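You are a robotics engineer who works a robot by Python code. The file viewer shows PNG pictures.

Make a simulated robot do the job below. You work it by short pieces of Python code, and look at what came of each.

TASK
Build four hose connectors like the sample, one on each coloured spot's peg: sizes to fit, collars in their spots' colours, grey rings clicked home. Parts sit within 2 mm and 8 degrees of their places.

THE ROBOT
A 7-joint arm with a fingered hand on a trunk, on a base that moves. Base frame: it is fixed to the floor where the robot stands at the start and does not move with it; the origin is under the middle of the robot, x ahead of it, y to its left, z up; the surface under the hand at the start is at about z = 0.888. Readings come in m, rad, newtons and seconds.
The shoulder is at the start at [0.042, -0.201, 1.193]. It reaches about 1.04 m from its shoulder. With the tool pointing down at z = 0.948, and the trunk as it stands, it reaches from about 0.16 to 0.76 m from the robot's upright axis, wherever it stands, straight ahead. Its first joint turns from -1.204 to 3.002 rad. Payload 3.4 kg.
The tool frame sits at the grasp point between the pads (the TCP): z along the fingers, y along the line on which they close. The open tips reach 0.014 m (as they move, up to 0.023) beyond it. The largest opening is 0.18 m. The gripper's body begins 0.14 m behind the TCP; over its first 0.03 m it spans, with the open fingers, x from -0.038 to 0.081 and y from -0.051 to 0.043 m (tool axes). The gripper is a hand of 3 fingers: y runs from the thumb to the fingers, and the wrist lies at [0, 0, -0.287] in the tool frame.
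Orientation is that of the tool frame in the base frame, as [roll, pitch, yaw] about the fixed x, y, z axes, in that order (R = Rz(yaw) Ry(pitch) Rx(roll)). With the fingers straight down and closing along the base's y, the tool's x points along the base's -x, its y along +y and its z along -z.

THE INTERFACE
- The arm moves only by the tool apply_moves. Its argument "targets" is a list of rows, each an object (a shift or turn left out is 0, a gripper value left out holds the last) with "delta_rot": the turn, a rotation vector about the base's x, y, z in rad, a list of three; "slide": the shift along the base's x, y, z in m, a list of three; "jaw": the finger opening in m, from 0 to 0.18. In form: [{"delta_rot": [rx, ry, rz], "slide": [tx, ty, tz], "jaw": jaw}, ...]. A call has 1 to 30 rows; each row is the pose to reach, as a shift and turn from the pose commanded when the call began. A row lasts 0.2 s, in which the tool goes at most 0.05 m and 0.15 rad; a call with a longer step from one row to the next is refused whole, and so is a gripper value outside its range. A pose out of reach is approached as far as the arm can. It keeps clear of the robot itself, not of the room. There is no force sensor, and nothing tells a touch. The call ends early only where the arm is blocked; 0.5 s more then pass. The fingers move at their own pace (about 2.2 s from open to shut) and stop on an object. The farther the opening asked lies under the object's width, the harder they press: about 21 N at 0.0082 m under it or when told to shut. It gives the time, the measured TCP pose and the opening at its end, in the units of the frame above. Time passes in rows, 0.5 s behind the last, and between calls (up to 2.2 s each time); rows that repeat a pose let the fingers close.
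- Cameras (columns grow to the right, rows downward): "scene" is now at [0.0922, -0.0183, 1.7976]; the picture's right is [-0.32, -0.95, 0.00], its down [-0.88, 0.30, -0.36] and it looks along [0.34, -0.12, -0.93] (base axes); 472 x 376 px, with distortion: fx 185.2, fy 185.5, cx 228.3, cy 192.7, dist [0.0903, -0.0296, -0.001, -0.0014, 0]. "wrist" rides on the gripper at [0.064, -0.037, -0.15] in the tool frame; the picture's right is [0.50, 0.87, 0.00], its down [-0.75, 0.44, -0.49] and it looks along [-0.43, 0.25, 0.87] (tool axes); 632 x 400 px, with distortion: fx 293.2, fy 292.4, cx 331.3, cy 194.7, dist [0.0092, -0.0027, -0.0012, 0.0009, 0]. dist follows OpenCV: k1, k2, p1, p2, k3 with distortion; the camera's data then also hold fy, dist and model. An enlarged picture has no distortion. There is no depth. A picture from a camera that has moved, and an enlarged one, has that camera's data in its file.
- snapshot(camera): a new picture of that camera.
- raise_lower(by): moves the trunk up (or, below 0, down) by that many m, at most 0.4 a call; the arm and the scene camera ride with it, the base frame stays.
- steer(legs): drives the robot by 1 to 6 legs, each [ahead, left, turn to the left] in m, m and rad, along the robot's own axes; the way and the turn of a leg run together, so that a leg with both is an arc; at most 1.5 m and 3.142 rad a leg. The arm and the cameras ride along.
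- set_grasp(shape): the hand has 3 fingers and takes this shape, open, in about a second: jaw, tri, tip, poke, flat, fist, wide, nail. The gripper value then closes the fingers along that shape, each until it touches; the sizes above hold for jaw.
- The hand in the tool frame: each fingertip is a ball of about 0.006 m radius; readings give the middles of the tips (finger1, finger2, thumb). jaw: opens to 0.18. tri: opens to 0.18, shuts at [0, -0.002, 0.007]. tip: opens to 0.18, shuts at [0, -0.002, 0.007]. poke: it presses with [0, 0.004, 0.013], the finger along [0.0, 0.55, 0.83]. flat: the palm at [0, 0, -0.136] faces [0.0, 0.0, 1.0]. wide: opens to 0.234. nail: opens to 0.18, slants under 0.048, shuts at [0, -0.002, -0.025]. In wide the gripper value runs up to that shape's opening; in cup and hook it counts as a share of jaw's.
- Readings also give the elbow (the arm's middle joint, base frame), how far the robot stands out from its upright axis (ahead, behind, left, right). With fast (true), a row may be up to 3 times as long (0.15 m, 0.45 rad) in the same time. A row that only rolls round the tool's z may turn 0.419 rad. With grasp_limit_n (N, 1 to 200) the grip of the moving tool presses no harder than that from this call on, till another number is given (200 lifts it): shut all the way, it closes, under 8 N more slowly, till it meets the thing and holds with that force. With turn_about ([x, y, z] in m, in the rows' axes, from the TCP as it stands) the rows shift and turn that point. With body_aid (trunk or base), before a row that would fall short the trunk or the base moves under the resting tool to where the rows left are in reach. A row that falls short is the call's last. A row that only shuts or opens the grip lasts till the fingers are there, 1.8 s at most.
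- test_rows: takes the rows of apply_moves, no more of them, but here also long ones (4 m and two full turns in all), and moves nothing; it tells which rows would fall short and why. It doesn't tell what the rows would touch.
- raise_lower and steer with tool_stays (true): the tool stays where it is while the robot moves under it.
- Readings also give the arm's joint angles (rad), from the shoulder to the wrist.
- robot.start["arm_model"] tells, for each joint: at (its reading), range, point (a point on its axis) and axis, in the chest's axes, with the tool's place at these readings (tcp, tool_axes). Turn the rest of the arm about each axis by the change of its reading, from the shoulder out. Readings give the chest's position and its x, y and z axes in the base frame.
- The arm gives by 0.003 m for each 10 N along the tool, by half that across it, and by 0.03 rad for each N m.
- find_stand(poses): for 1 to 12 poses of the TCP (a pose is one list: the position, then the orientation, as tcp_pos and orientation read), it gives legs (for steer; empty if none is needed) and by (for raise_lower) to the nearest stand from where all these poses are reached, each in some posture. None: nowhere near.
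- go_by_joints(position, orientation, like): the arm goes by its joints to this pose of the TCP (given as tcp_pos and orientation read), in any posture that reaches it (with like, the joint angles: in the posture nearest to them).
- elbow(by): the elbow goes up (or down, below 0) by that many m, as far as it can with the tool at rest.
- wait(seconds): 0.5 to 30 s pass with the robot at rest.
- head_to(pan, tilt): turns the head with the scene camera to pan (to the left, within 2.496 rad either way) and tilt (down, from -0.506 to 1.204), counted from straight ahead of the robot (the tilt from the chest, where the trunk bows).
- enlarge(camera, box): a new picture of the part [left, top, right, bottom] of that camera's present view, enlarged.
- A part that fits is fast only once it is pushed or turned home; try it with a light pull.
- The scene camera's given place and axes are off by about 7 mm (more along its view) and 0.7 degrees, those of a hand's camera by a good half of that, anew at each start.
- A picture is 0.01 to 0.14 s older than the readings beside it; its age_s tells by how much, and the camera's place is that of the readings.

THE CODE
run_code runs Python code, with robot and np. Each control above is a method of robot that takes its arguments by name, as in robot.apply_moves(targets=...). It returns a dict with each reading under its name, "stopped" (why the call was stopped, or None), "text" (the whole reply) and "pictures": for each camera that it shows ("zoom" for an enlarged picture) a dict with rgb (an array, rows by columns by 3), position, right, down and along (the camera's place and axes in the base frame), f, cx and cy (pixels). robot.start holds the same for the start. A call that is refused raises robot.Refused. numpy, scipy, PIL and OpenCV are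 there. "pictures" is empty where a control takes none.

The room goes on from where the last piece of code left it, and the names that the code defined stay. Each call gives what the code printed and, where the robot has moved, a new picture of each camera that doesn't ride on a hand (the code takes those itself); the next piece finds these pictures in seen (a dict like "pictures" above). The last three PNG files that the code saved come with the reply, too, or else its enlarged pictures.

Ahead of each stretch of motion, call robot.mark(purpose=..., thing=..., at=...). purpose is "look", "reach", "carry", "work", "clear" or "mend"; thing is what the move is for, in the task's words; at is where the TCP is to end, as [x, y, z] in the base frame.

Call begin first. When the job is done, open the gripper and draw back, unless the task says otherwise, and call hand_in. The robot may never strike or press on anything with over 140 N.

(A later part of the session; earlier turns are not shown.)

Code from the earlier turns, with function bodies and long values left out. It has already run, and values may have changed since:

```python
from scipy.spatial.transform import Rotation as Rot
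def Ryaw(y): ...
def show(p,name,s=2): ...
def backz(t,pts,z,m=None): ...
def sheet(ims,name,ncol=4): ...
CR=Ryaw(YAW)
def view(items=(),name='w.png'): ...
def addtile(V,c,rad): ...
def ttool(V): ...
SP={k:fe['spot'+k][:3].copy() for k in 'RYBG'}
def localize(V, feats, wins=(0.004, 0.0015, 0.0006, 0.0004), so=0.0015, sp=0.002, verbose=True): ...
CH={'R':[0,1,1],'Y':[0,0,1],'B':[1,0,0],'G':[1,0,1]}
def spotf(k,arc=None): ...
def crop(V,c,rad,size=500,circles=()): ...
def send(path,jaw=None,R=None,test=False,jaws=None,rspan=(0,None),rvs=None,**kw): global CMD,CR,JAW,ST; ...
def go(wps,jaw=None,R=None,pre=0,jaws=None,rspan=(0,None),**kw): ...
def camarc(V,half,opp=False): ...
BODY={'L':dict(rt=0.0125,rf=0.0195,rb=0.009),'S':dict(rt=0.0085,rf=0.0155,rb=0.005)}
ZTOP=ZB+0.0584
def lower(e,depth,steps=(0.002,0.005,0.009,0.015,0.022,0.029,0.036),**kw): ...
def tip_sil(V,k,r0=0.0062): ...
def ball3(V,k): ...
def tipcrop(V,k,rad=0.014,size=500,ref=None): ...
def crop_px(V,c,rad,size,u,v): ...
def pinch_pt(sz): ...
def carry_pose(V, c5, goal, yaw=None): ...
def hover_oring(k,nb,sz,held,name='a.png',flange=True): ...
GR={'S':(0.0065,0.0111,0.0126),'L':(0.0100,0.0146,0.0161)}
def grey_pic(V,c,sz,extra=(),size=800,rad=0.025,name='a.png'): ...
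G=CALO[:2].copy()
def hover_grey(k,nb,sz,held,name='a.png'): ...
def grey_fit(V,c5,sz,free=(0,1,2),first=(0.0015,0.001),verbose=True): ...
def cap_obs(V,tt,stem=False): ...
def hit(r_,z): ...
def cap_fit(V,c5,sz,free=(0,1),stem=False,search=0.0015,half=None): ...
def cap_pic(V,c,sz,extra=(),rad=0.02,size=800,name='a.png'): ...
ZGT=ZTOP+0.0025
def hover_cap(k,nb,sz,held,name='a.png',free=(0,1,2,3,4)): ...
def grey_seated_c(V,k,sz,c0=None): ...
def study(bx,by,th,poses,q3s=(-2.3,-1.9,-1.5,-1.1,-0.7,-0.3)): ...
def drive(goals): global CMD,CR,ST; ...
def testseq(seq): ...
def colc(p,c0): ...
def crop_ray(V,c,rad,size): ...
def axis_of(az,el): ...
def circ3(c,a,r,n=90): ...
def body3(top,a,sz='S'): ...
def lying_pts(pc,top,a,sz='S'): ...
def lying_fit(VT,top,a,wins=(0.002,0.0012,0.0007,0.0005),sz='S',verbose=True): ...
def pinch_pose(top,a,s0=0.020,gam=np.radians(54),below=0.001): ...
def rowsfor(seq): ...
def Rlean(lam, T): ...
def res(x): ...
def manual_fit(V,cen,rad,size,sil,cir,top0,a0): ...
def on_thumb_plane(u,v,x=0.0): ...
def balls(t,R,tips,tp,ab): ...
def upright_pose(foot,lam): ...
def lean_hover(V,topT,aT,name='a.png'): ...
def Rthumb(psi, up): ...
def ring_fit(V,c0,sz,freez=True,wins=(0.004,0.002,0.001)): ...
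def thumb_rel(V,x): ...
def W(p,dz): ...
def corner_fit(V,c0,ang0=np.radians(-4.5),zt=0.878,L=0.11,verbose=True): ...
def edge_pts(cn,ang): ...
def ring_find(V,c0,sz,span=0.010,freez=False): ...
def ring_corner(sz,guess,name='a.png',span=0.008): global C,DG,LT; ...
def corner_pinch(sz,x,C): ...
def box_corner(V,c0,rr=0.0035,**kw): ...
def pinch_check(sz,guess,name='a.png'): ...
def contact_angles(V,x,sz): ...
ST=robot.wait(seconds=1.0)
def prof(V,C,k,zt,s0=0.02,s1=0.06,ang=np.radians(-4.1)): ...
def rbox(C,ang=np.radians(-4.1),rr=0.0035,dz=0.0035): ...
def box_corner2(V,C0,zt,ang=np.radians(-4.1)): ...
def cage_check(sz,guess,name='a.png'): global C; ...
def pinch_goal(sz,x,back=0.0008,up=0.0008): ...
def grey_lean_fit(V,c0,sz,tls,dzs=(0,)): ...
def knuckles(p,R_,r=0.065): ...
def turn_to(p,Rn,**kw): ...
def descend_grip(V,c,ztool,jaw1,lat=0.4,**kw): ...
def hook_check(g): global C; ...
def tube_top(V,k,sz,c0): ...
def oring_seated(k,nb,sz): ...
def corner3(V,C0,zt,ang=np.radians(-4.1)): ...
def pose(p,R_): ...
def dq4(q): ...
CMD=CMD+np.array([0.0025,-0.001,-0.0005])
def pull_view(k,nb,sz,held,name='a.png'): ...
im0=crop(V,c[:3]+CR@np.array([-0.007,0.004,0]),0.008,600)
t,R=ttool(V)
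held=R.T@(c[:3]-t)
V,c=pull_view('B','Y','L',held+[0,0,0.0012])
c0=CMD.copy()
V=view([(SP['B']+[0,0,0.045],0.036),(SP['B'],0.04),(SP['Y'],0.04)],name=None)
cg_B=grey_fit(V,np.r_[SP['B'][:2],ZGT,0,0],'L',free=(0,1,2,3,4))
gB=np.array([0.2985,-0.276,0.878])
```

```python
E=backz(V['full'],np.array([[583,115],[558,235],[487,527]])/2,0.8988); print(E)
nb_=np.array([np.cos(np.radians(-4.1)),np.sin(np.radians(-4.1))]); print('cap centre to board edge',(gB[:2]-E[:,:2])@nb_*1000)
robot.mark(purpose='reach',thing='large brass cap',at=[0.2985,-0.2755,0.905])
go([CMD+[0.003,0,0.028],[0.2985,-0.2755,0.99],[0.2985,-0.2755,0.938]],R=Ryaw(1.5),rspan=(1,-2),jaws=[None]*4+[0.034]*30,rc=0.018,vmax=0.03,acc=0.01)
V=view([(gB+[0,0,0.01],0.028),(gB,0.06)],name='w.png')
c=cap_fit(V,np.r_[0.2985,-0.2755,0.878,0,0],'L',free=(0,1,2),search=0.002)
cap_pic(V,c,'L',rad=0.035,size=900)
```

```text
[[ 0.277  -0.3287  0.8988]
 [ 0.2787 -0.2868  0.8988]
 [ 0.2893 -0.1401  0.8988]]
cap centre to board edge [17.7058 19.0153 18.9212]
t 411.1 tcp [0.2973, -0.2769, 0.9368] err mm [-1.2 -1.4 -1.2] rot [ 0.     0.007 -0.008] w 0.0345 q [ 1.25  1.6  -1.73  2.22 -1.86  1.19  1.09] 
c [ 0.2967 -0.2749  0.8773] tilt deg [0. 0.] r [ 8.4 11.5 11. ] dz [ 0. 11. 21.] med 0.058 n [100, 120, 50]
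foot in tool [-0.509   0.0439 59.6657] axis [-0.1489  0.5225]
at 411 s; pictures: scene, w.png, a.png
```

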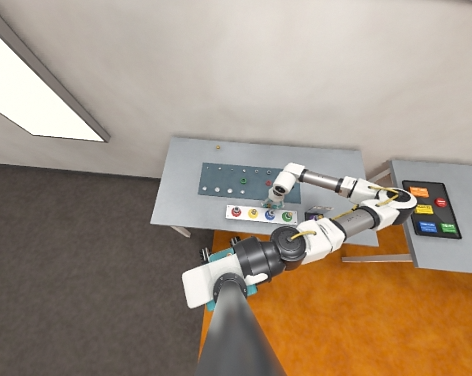

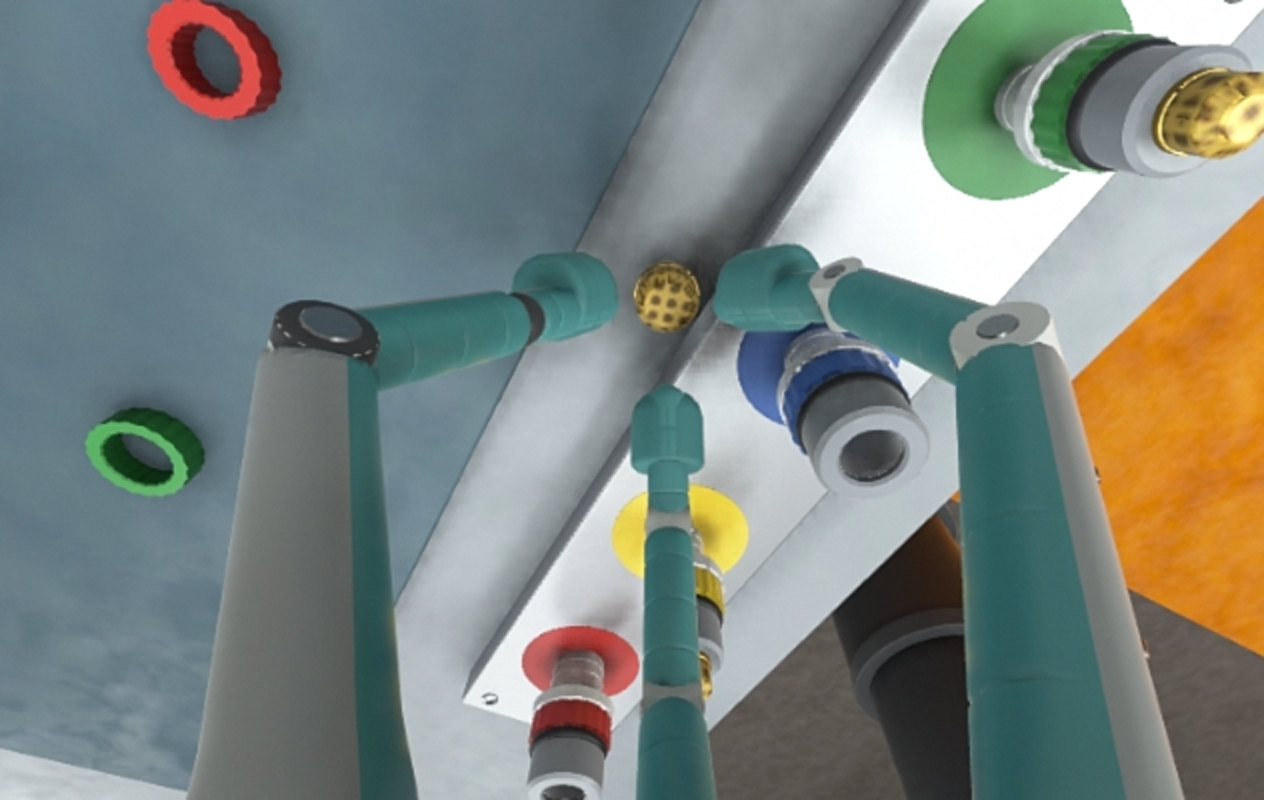

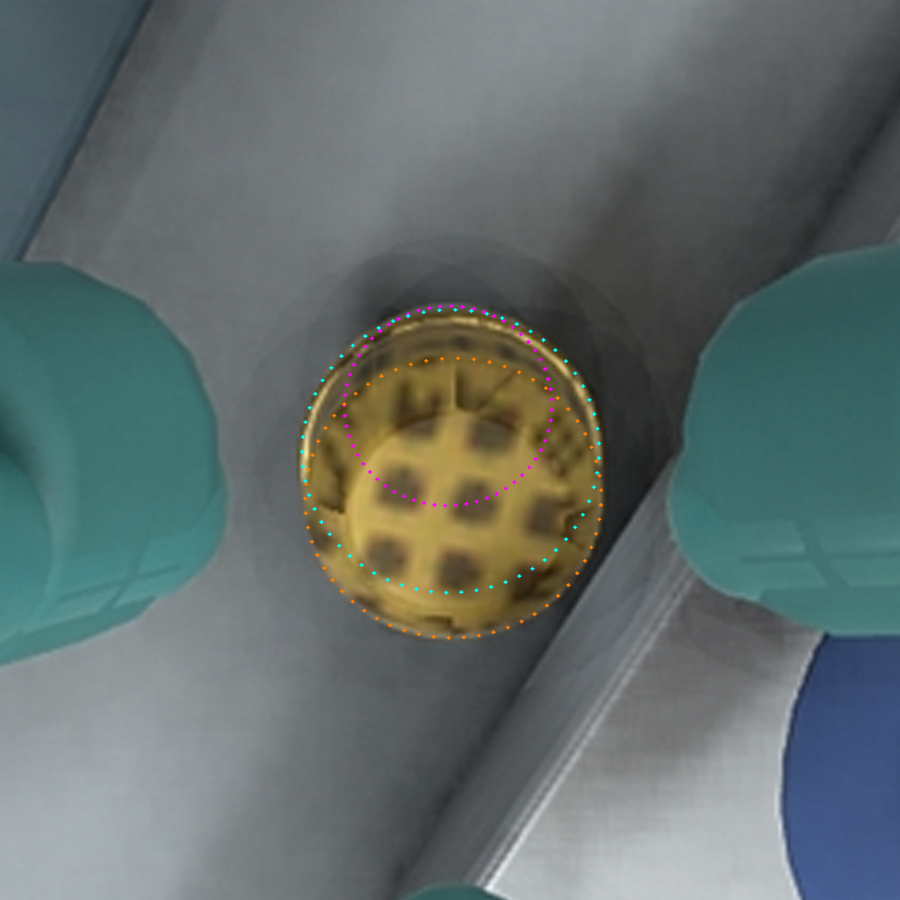

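```python
t,R=ttool(V); rel=R.T@(c[:3]-t); c0=CMD.copy()
dd=R@np.r_[rel[:2]-G,rel[2]-0.038]+np.r_[nb_*0.0008,0]; print(dd*1000)
send([c0+dd*[0.5,0.5,0.12],c0+dd*[1,1,0.4],c0+dd*[1,1,0.72],c0+dd*[1,1,0.93],c0+dd],jaw=0.030)
V=view([(gB+[0,0,0.012],0.035),(gB,0.06)],name=None)
t,R=ttool(V); c=cap_fit(V,np.r_[t+R@np.array([-0.001,0.0014,0.038]),0,0],'L',free=(0,1,2),search=0.002)
ed=np.array([np.r_[c[:2]-nb_*0.019+np.array([-nb_[1],nb_[0]])*s,c[2]+0.0208] for s in np.linspace(-0.04,0.04,40)])
cap_pic(V,c,'L',[ed],rad=0.04,size=1000); print(ST['fingertips'])
```

```text
[  1.1207  -0.519  -21.6711]
t 412.5 tcp [0.2991, -0.2762, 0.9158] err mm [-0.5 -0.2 -0.5] rot [ 0.001  0.009 -0.01 ] w 0.0289 q [ 1.22  1.57 -1.75  2.18 -1.9   1.14  1.11] 
c [ 0.2978 -0.2743  0.878 ] tilt deg [0. 0.] r [ 8.4 11.5 11. ] dz [ 0. 11. 21.] med 0.069 n [101, 119, 81]
foot in tool [-0.2882  1.4758 38.0049] axis [-0.1432  0.5395]
[[0.0194, 0.0102, 0.0067], [-0.0182, 0.0101, 0.0072], [0.0002, -0.0205, 0.0073]]
at 412 s; pictures: scene, a.png
```

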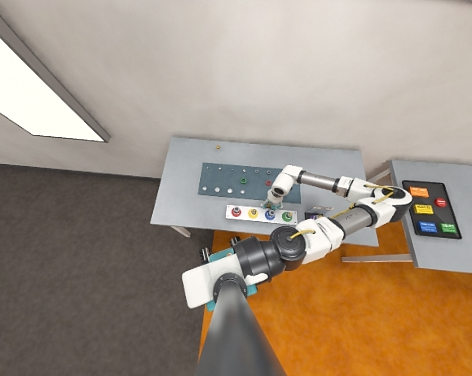

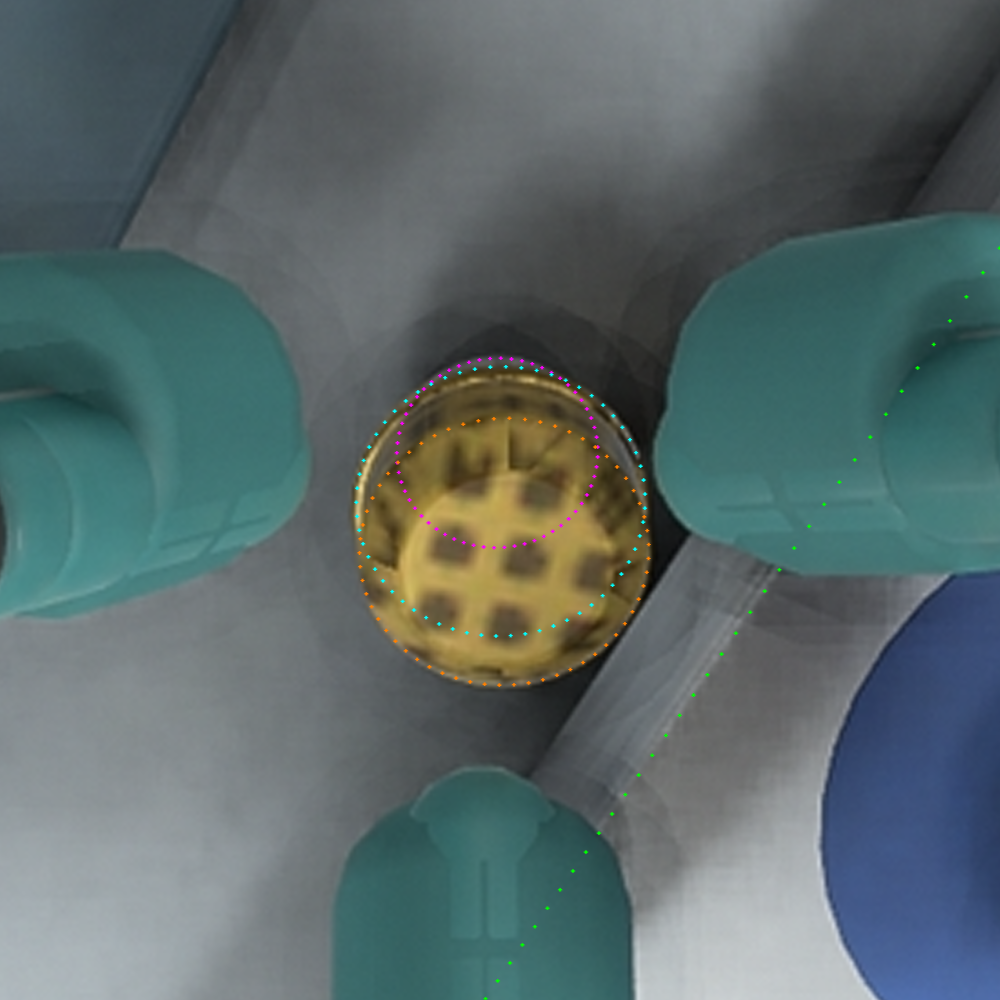

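```python
c0=CMD.copy(); dd=np.array([0,0,-0.0107])
path=np.array([c0+dd*0.25,c0+dd*0.6,c0+dd*0.88,c0+dd,c0+dd,c0+dd,c0+dd,c0+dd])
send(path,jaws=[None]*6+[0.0185]*2)
V=view([(CMD+CR@np.array([0,0,0.018]),0.028)],name=None)
t,R=ttool(V)
c=cap_fit(V,np.r_[t+R@np.array([G[0],G[1],0.027]),0,0],'L',free=(0,1,2,3,4),stem=True)
cap_pic(V,c,'L',rad=0.028,size=900); print(ST['fingertips'])
```

```text
t 414.9 tcp [0.2999, -0.2768, 0.9056] err mm [ 0.3 -0.8 -0. ] rot [ 0.     0.007 -0.008] w 0.0212 q [ 1.2   1.55 -1.76  2.17 -1.92  1.12  1.12] 
c [ 0.2978 -0.2746  0.8789] tilt deg [0.8 0.4] r [ 8.4 11.5 11. ] dz [ 0. 11. 21.] med 0.044 n [70, 64, 48, 103]
foot in tool [-1.3749  0.8647 25.7022] axis [-0.5926 -0.2428]
[[0.0133, 0.008, 0.0062], [-0.0129, 0.0082, 0.0061], [-0.0001, -0.0153, 0.0076]]
at 415 s; pictures: scene, a.png
```

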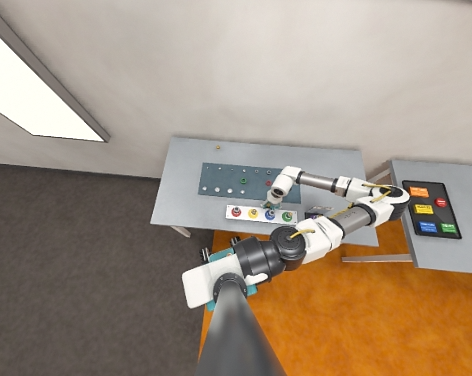

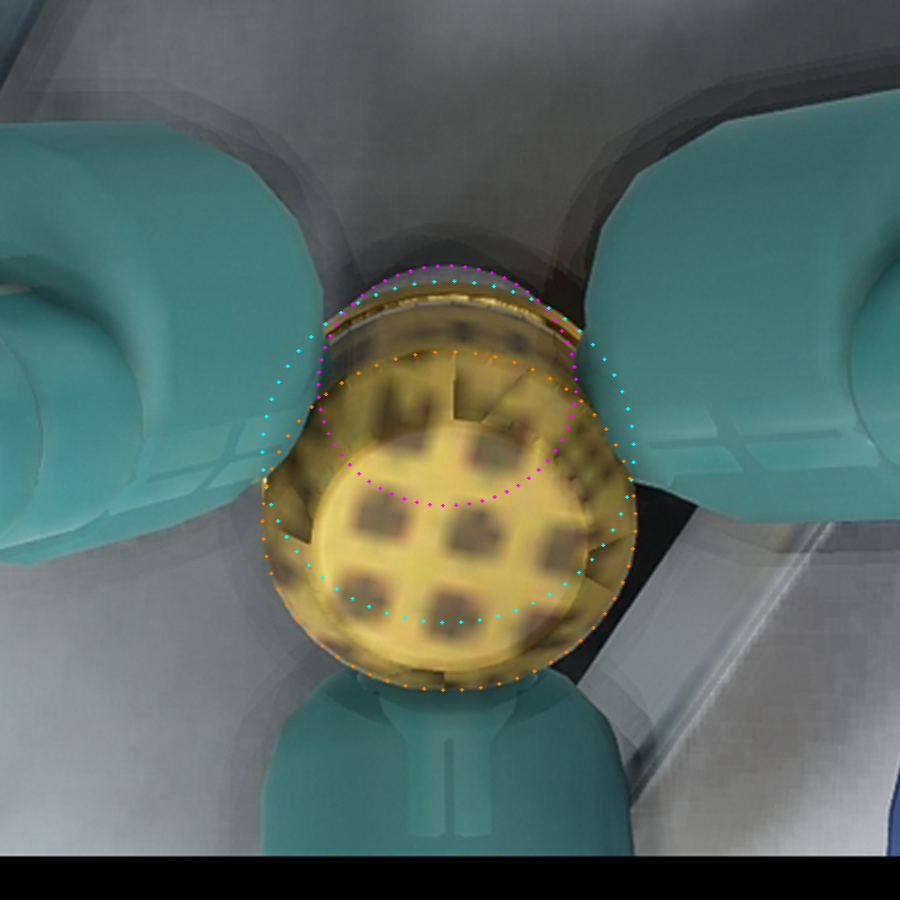

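```python
t,R=ttool(V); held=R.T@(c[:3]-t)
goal=np.r_[cg_B[:2],ZGT+0.006]; p=goal-R@held; print(p)
robot.mark(purpose='carry',thing='large brass cap to the blue connector',at=[float(a) for a in p-[0,0,0.016]])
go([np.r_[CMD[:2]+[0.001,0],1.001],np.r_[p[:2],1.0],p],rc=0.02,vmax=0.035,acc=0.01)
V,c,e=hover_cap('B','Y','L',held,free=(0,1,2,3,4))
cg=grey_seated_c(V,'B','L',cg_B*[1,1,1,0,0]); print('foot - grey',(c[:3]-cg[:3])*1000)
```

```text
[ 0.2393 -0.2816  0.9914]
t 417.1 tcp [0.239, -0.2829, 0.9917] err mm [-0.3 -1.3  0.3] rot [ 0.001  0.007 -0.01 ] w 0.0205 q [ 1.29  1.77 -1.67  2.43 -1.83  1.28  1.11] 
dpose [ 1.84 -1.06  0.06 -0.65 -0.19  0.72] sd [0.35 0.32 0.3  1.38 1.42 0.63] [(119, 0.046), (92, 0.042)]
tool [ 0.2397 -0.2834  0.9919] cmd [ 0.2393 -0.2816  0.9914]
c [ 0.2389 -0.2823  0.9664] tilt deg [0.7 0.1] r [ 8.4 11.5 11. ] dz [ 0. 11. 21.] med 0.038 n [69, 64, 58, 88]
foot in tool [-1.0569  0.7289 25.5335] axis [-0.303  -0.2077]
flange-peg [ 0.3107 -0.3096]
cap foot - grey top [ 0.4588 -2.0653  6.6962]
grey-peg [ 0.2334 -0.3219]
foot - grey [ 0.5361 -2.0531  6.2718]
at 417 s; pictures: scene, w.png, a.png
```

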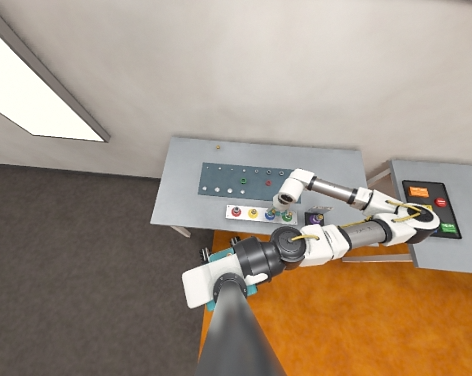

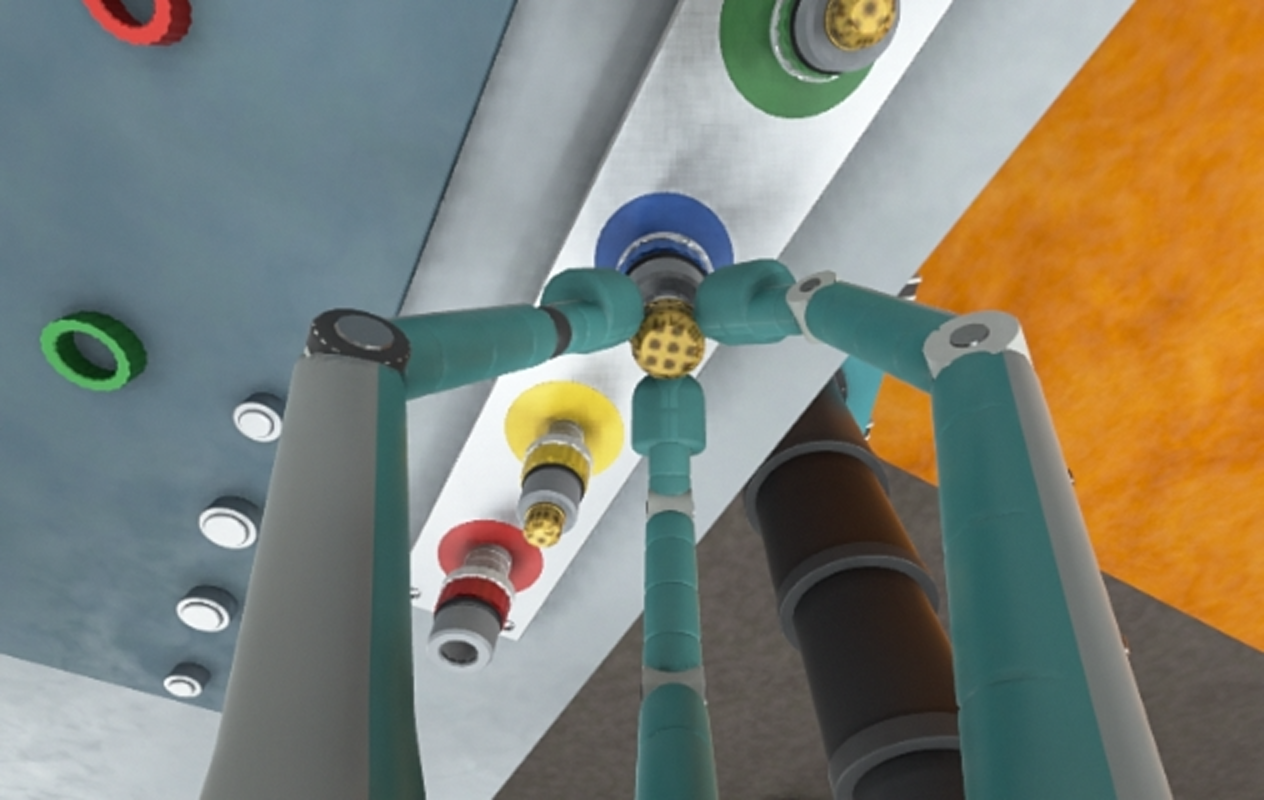

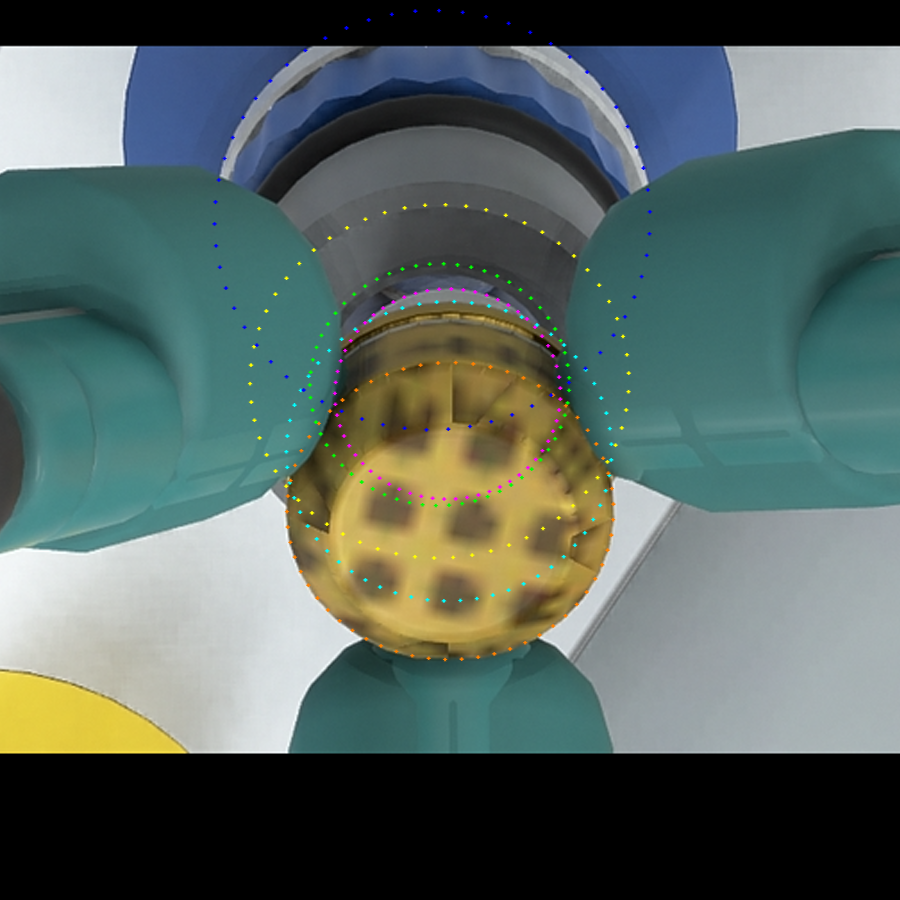

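```python
ee=(c[:3]-cg[:3])*0.88; c0=CMD.copy()
send([c0+[-ee[0]*0.7,-ee[1]*0.7,-0.0017],c0+[-ee[0],-ee[1],-0.004]])
V,c,e=hover_cap('B','Y','L',held,free=(0,1,2,3,4))
cg=grey_seated_c(V,'B','L',cg_B*[1,1,1,0,0]); print('foot - grey',(c[:3]-cg[:3])*1000)
```

```text
t 417.8 tcp [0.238, -0.2802, 0.9871] err mm [-0.8 -0.4 -0.3] rot [ 0.001  0.009 -0.01 ] w 0.0205 q [ 1.28  1.76 -1.68  2.43 -1.84  1.28  1.13] 
dpose [ 2.05 -0.95 -1.43 -0.81 -0.14 -0.3 ] sd [0.34 0.31 0.3  1.37 1.42 0.63] [(120, 0.045), (94, 0.051)]
tool [ 0.2387 -0.2814  0.9876] cmd [ 0.2388 -0.2798  0.9874]
c [ 0.238  -0.2802  0.9623] tilt deg [ 0.6 -0.2] r [ 8.4 11.5 11. ] dz [ 0. 11. 21.] med 0.057 n [69, 65, 73, 79]
foot in tool [-1.1149  0.5946 25.3739] axis [ 0.1618 -0.1288]
flange-peg [ 0.3127 -0.2778]
cap foot - grey top [-0.4246 -0.0719  2.5803]
grey-peg [ 0.2128 -0.244 ]
foot - grey [-0.3247 -0.1057  2.1559]
at 418 s; pictures: scene, w.png, a.png
```

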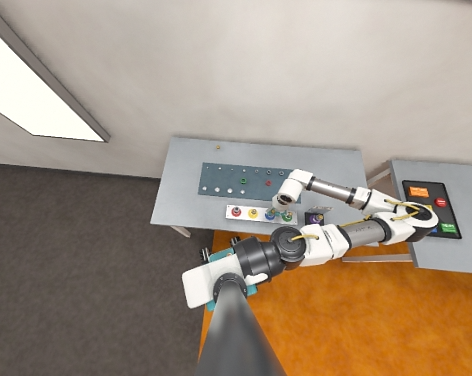

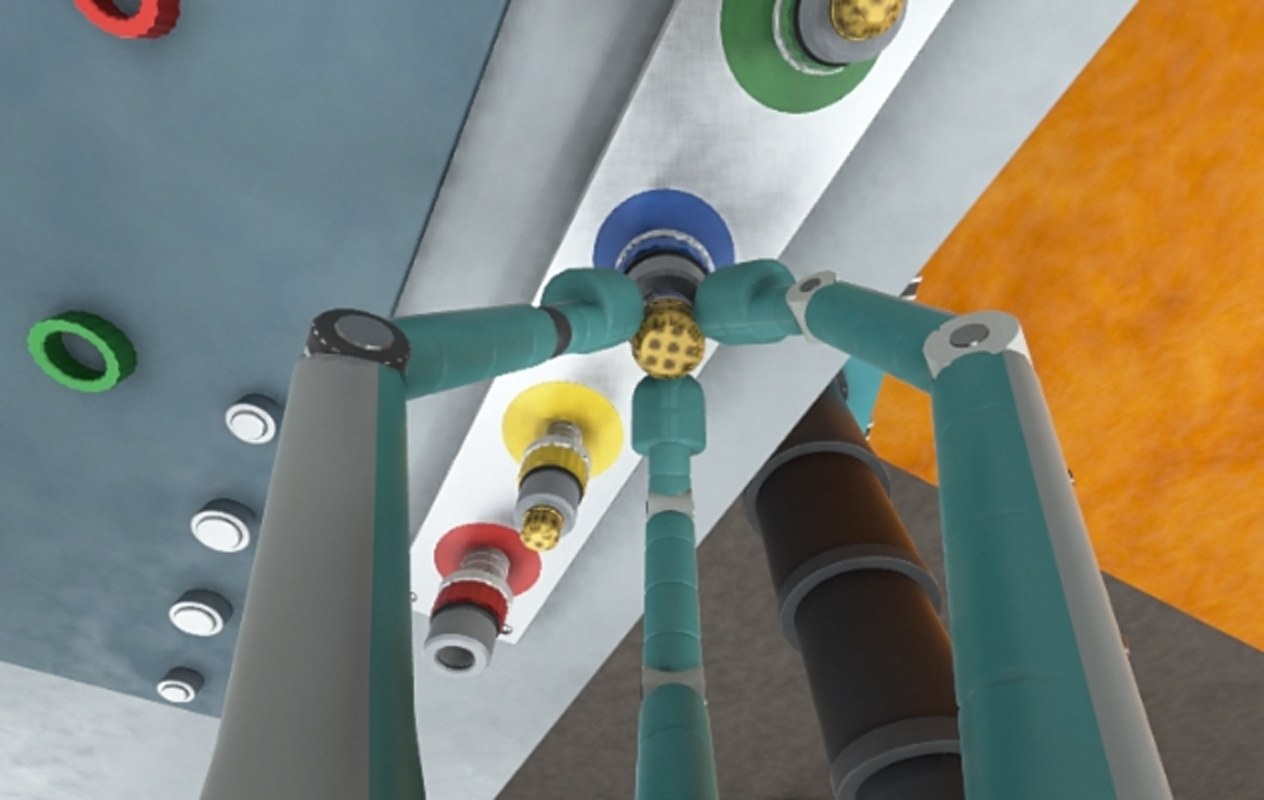

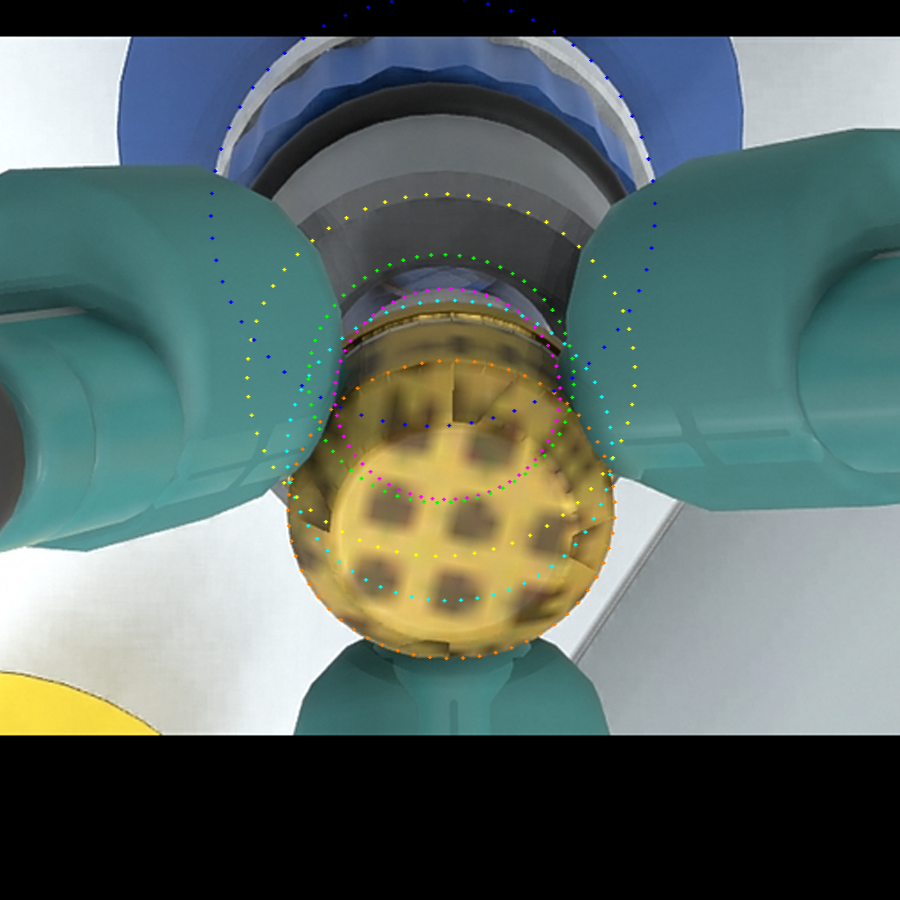

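```python
ee=(c[:3]-cg[:3])*0.7
lower(ee,0.0122)
V,c,e=hover_cap('B','Y','L',held,free=(0,1,2))
```

```text
t 419.3 tcp [0.2401, -0.2802, 0.9765] err mm [ 1.1 -0.5  1.3] rot [ 0.     0.007 -0.008] w 0.0209 q [ 1.26  1.74 -1.7   2.41 -1.87  1.25  1.14] 
dpose [ 2.47 -2.04  0.4  -0.73 -0.21 -0.09] sd [0.32 0.29 0.29 1.36 1.41 0.62] [(118, 0.044), (96, 0.05)]
tool [ 0.2401 -0.2806  0.9753] cmd [ 0.239  -0.2797  0.9752]
c [ 0.2394 -0.2792  0.9497] tilt deg [0. 0.] r [ 8.4 11.5 11. ] dz [ 0. 11. 21.] med 0.038 n [65, 64, 42, 27]
foot in tool [-1.3082  0.4991 25.6361] axis [-0.0787  0.5143]
flange-peg [ 0.6004 -0.1831]
cap foot - grey top [  0.7421   0.8539 -10.0497]
at 419 s; pictures: scene, w.png, a.png
```

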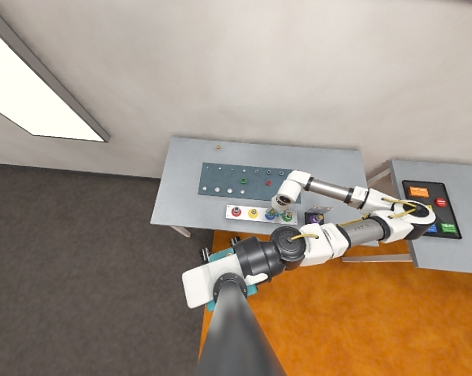

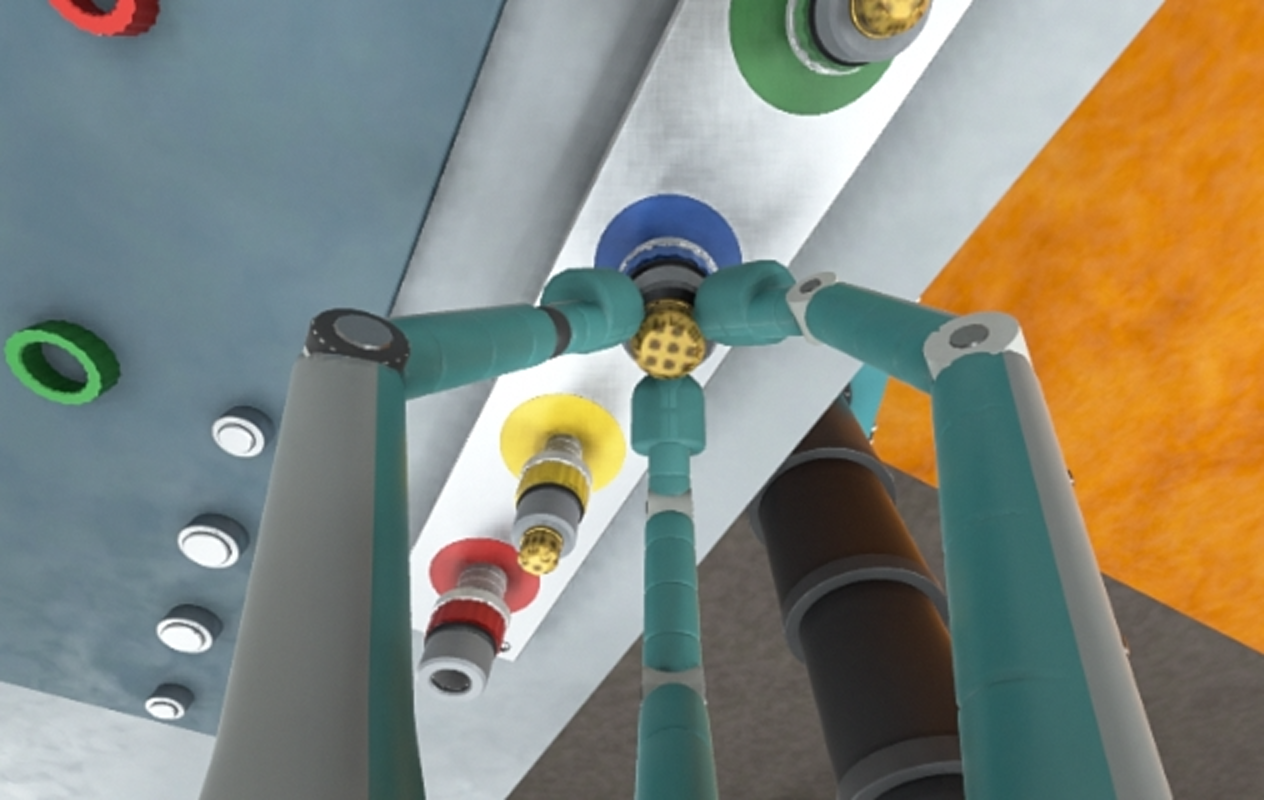

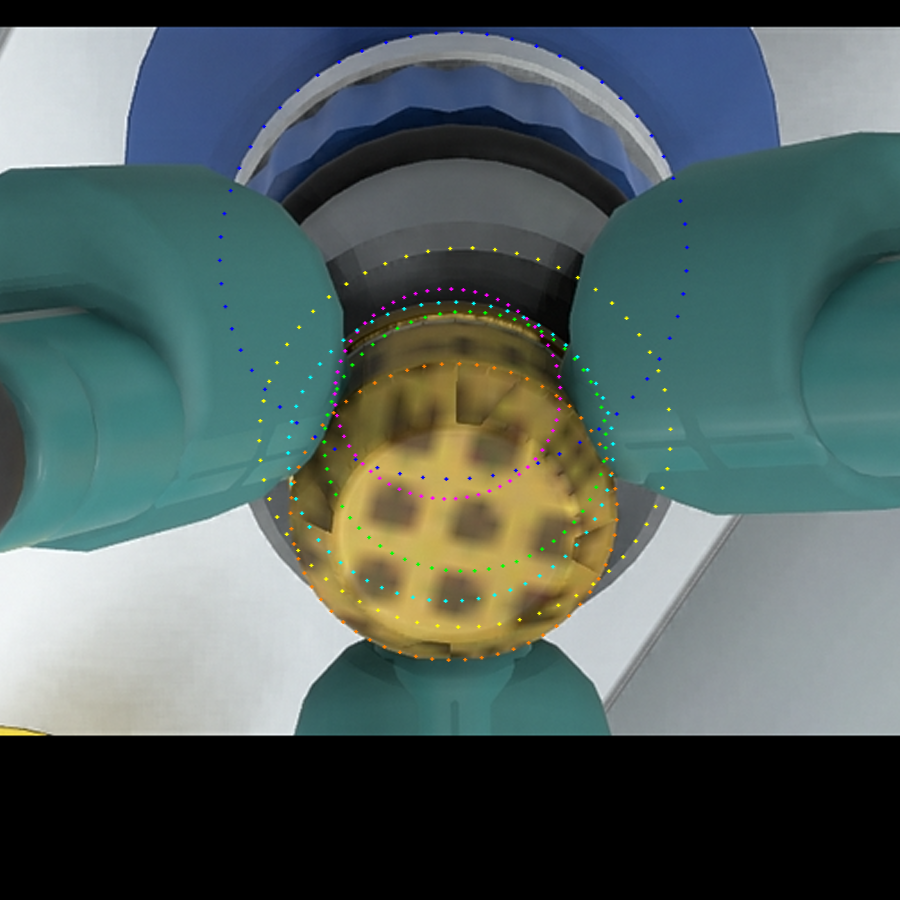

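```python
robot.mark(purpose='clear',thing='large brass cap on the blue connector',at=[float(a) for a in CMD])
send([CMD.copy()],jaw=0.038)
V=view([(SP['B']+[0,0,0.055],0.038),(SP['B'],0.04),(SP['Y'],0.04)],name=None)
localize(V,[(SP['B'],0.030,dict(pol=1,chan=CH['B'],arc=camarc(V,85)),0.0003),spotf('Y')])
cg=grey_seated_c(V,'B','L',cg_B*[1,1,1,0,0])
c=cap_fit(V,np.r_[cg[:2],ZGT-0.011,0,0],'L',free=(0,1))
print('cap - grey',(c[:2]-cg[:2])*1000)
cap_pic(V,c,'L',[(np.r_[cg[:2],ZGT],GR['L'][1]),(np.r_[cg[:2],ZTOP-0.0347],BODY['L']['rf'])],rad=0.036,size=900)
```

```text
t 420.9 tcp [0.2403, -0.2805, 0.9762] err mm [ 1.3 -0.8  1. ] rot [ 0.     0.007 -0.008] w 0.0372 q [ 1.26  1.74 -1.7   2.41 -1.87  1.25  1.14] 
dpose [ 2.46 -2.23  0.32 -0.78 -0.19 -0.3 ] sd [0.33 0.3  0.3  1.39 1.41 0.67] [(105, 0.045), (92, 0.051)]
grey-peg [ 0.2501 -0.2666]
c [ 0.2386 -0.2794  0.9487] tilt deg [0. 0.] r [ 8.4 11.5 11. ] dz [ 0. 11. 21.] med 0.113 n [120, 50, 95]
foot in tool [-1.3989  1.4801 26.2958] axis [-0.0724  0.4945]
cap - grey [0.293 0.708]
at 421 s; pictures: scene, a.png
```

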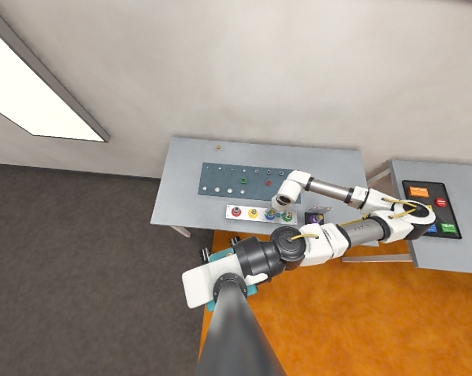

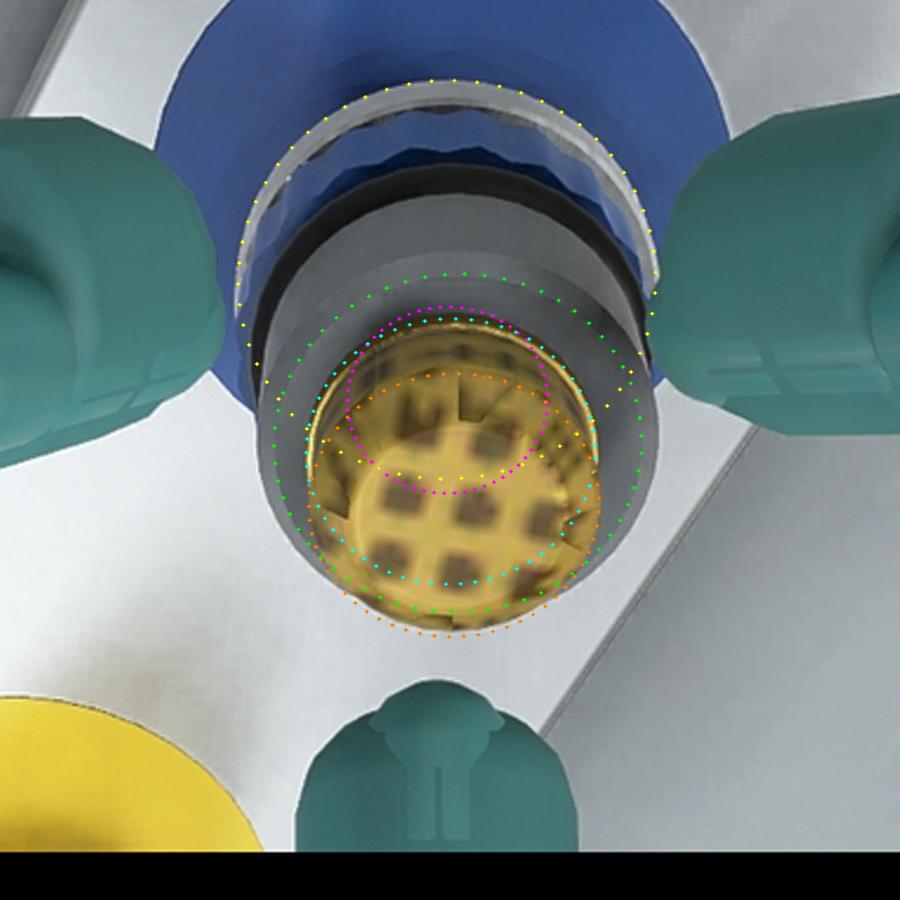

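```python
robot.mark(purpose='reach',thing='last large brass cap',at=[0.7098,0.0488,0.905])
go([CMD+[0.001,0,0.029],[0.31,-0.265,1.006],[0.68,-0.169,0.958]],R=Ryaw(0.8),rspan=(4,None),rc=0.012)
drive([(-0.056,0.185,0.342)])
gA=np.array([0.7098,0.0488,0.878])
V=view([(gA+[0,0,0.01],0.03),(gA,0.07)],name='w.png')
sheet([crop(V,gA+[0,0,0.01],0.03,900,[(gA,0.0084),(gA+[0,0,0.021],0.011)])],'a.png',1); print(ST['chest position'])
```

```text
t 424.7 tcp [0.6803, -0.1689, 0.9573] err mm [ 0.3  0.1 -0.7] rot [ 0.008  0.005 -0.003] w 0.037 q [ 1.36  0.75 -1.54  0.81 -1.6   1.38  1.17] 
[[0.09671109199213254, 0.19623033579365162, 0.0]]
t 427.0 base [-0.0515, 0.18, 0.35] tcp [0.7069, 0.0494, 0.9585] cmd [0.7109 0.0494 0.958 ] stands out [0.717, 0.282, 0.269, 0.514] STOP None
[-0.048, 0.1847, 1.3802]
at 427 s; pictures: scene, w.png, a.png
```

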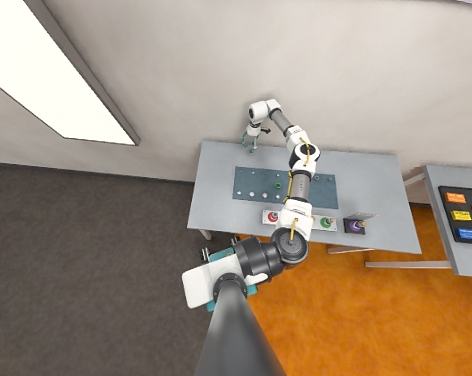

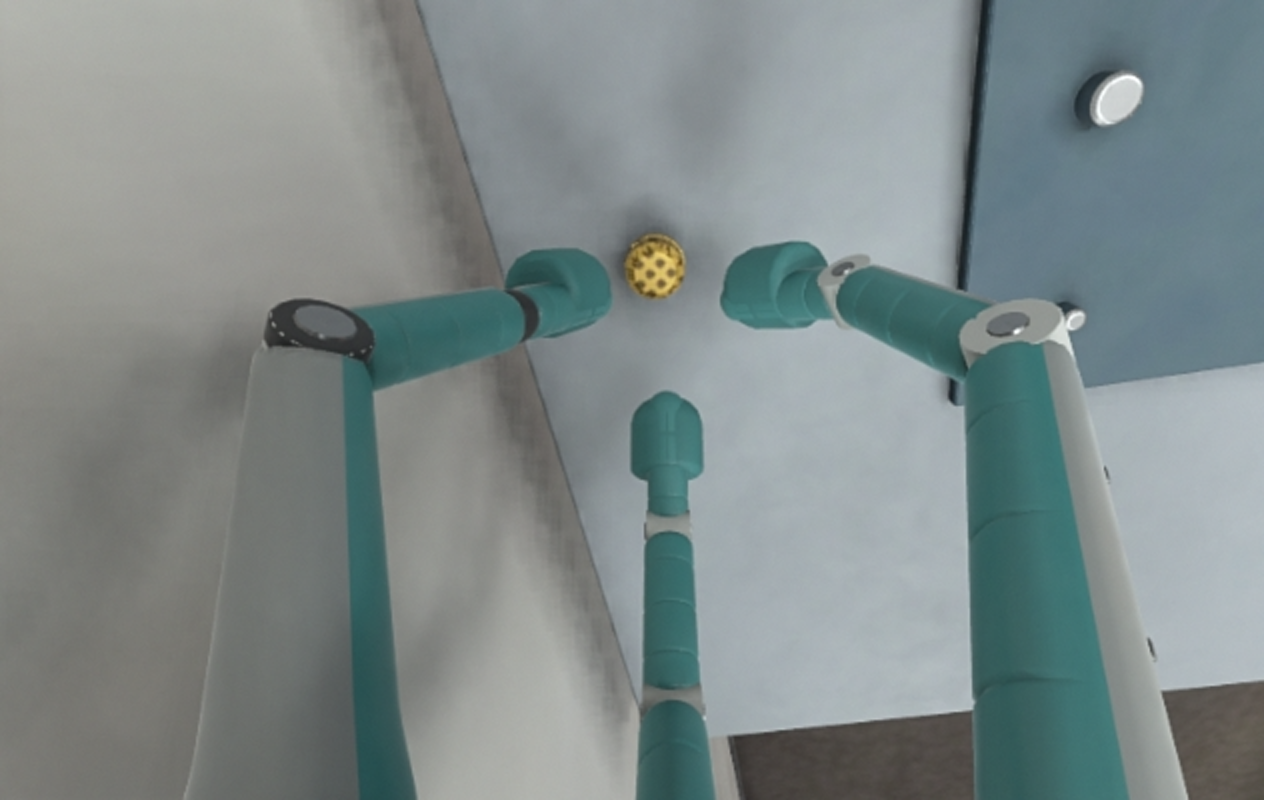

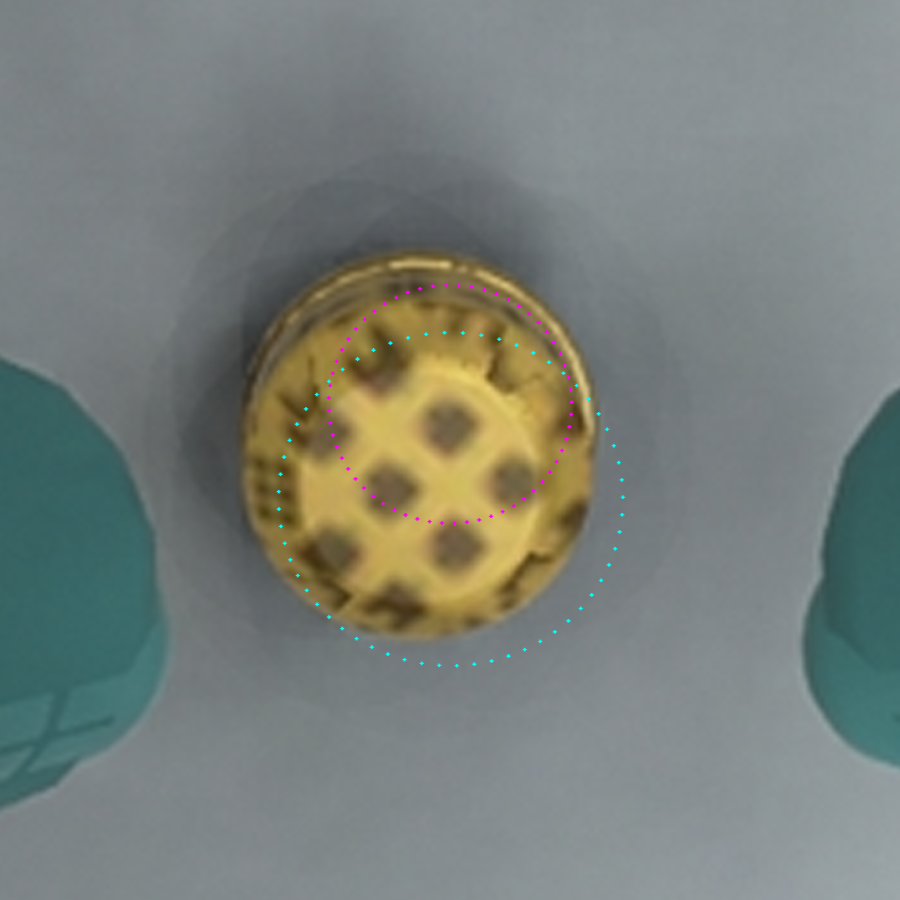

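```python
c=cap_fit(V,np.r_[0.7113,0.0464,0.878,0,0],'L',free=(0,1),search=0.0015)
c2=cap_fit(V,c,'L',free=(0,1,2),search=0.0003)
cap_pic(V,c,'L',rad=0.025); t,R=ttool(V); print(t,CMD,Rot.from_matrix(R@CR.T).as_rotvec())
CMD=CMD+np.array([-0.004,0,0])
testseq([((0.7113,0.0464,0.9045),0.808),((0.69,0.04,0.97),0.808),((0.30,-0.07,1.003),0.808),((0.2527,-0.0804,1.002),0.808),((0.2527,-0.0804,0.975),0.808)])
```

```text
c [0.7114 0.0465 0.878 ] tilt deg [0. 0.] r [ 8.4 11.5 11. ] dz [ 0. 11. 21.] med 0.086 n [115, 120, 69]
foot in tool [ 1.2272 -5.754  80.9512] axis [-0.1992  0.0571]
c [0.7114 0.0469 0.877 ] tilt deg [0. 0.] r [ 8.4 11.5 11. ] dz [ 0. 11. 21.] med 0.071 n [120, 120, 53]
foot in tool [ 0.9154 -5.5543 81.9332] axis [-0.1992  0.0571]
[0.708  0.0512 0.959 ] [0.7109 0.0494 0.958 ] [ 0.0032 -0.0017 -0.0063]
every row is in reach
at 427 s; pictures: scene, a.png
```

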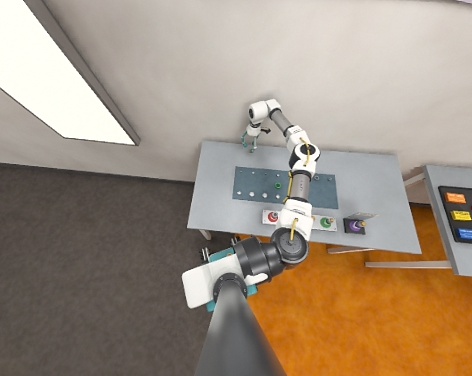

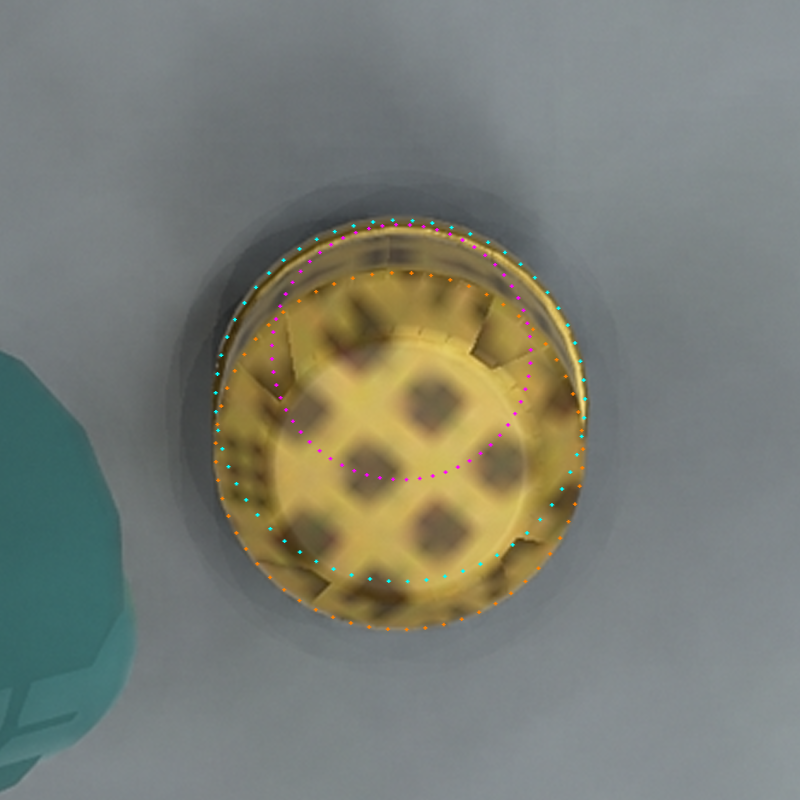

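```python
descend_grip(V,c,0.0268,0.0185,lat=0.45)
V=view([(CMD+CR@np.array([0,0,0.018]),0.028)],name=None)
t,R=ttool(V)
c=cap_fit(V,np.r_[t+R@np.array([G[0],G[1],0.026]),0,0],'L',free=(0,1,2,3,4),stem=True)
cap_pic(V,c,'L',rad=0.028,size=900); print(ST['fingertips'])
```

```text
t 430.0 tcp [0.7096, 0.0421, 0.9045] err mm [-0.4 -1.4  0.7] rot [ 0.004 -0.002 -0.004] w 0.0208 q [ 1.28  0.69 -1.53  0.68 -1.59  1.29  1.1 ] 
c [0.71   0.0464 0.8806] tilt deg [-1.3  0.7] r [ 8.4 11.5 11. ] dz [ 0. 11. 21.] med 0.034 n [62, 64, 59, 101]
foot in tool [-1.2044  0.6988 24.451 ] axis [0.1653 1.5095]
[[0.0132, 0.0077, 0.0072], [-0.0132, 0.0072, 0.0072], [0.0002, -0.0138, 0.006]]
at 430 s; pictures: scene, a.png
```

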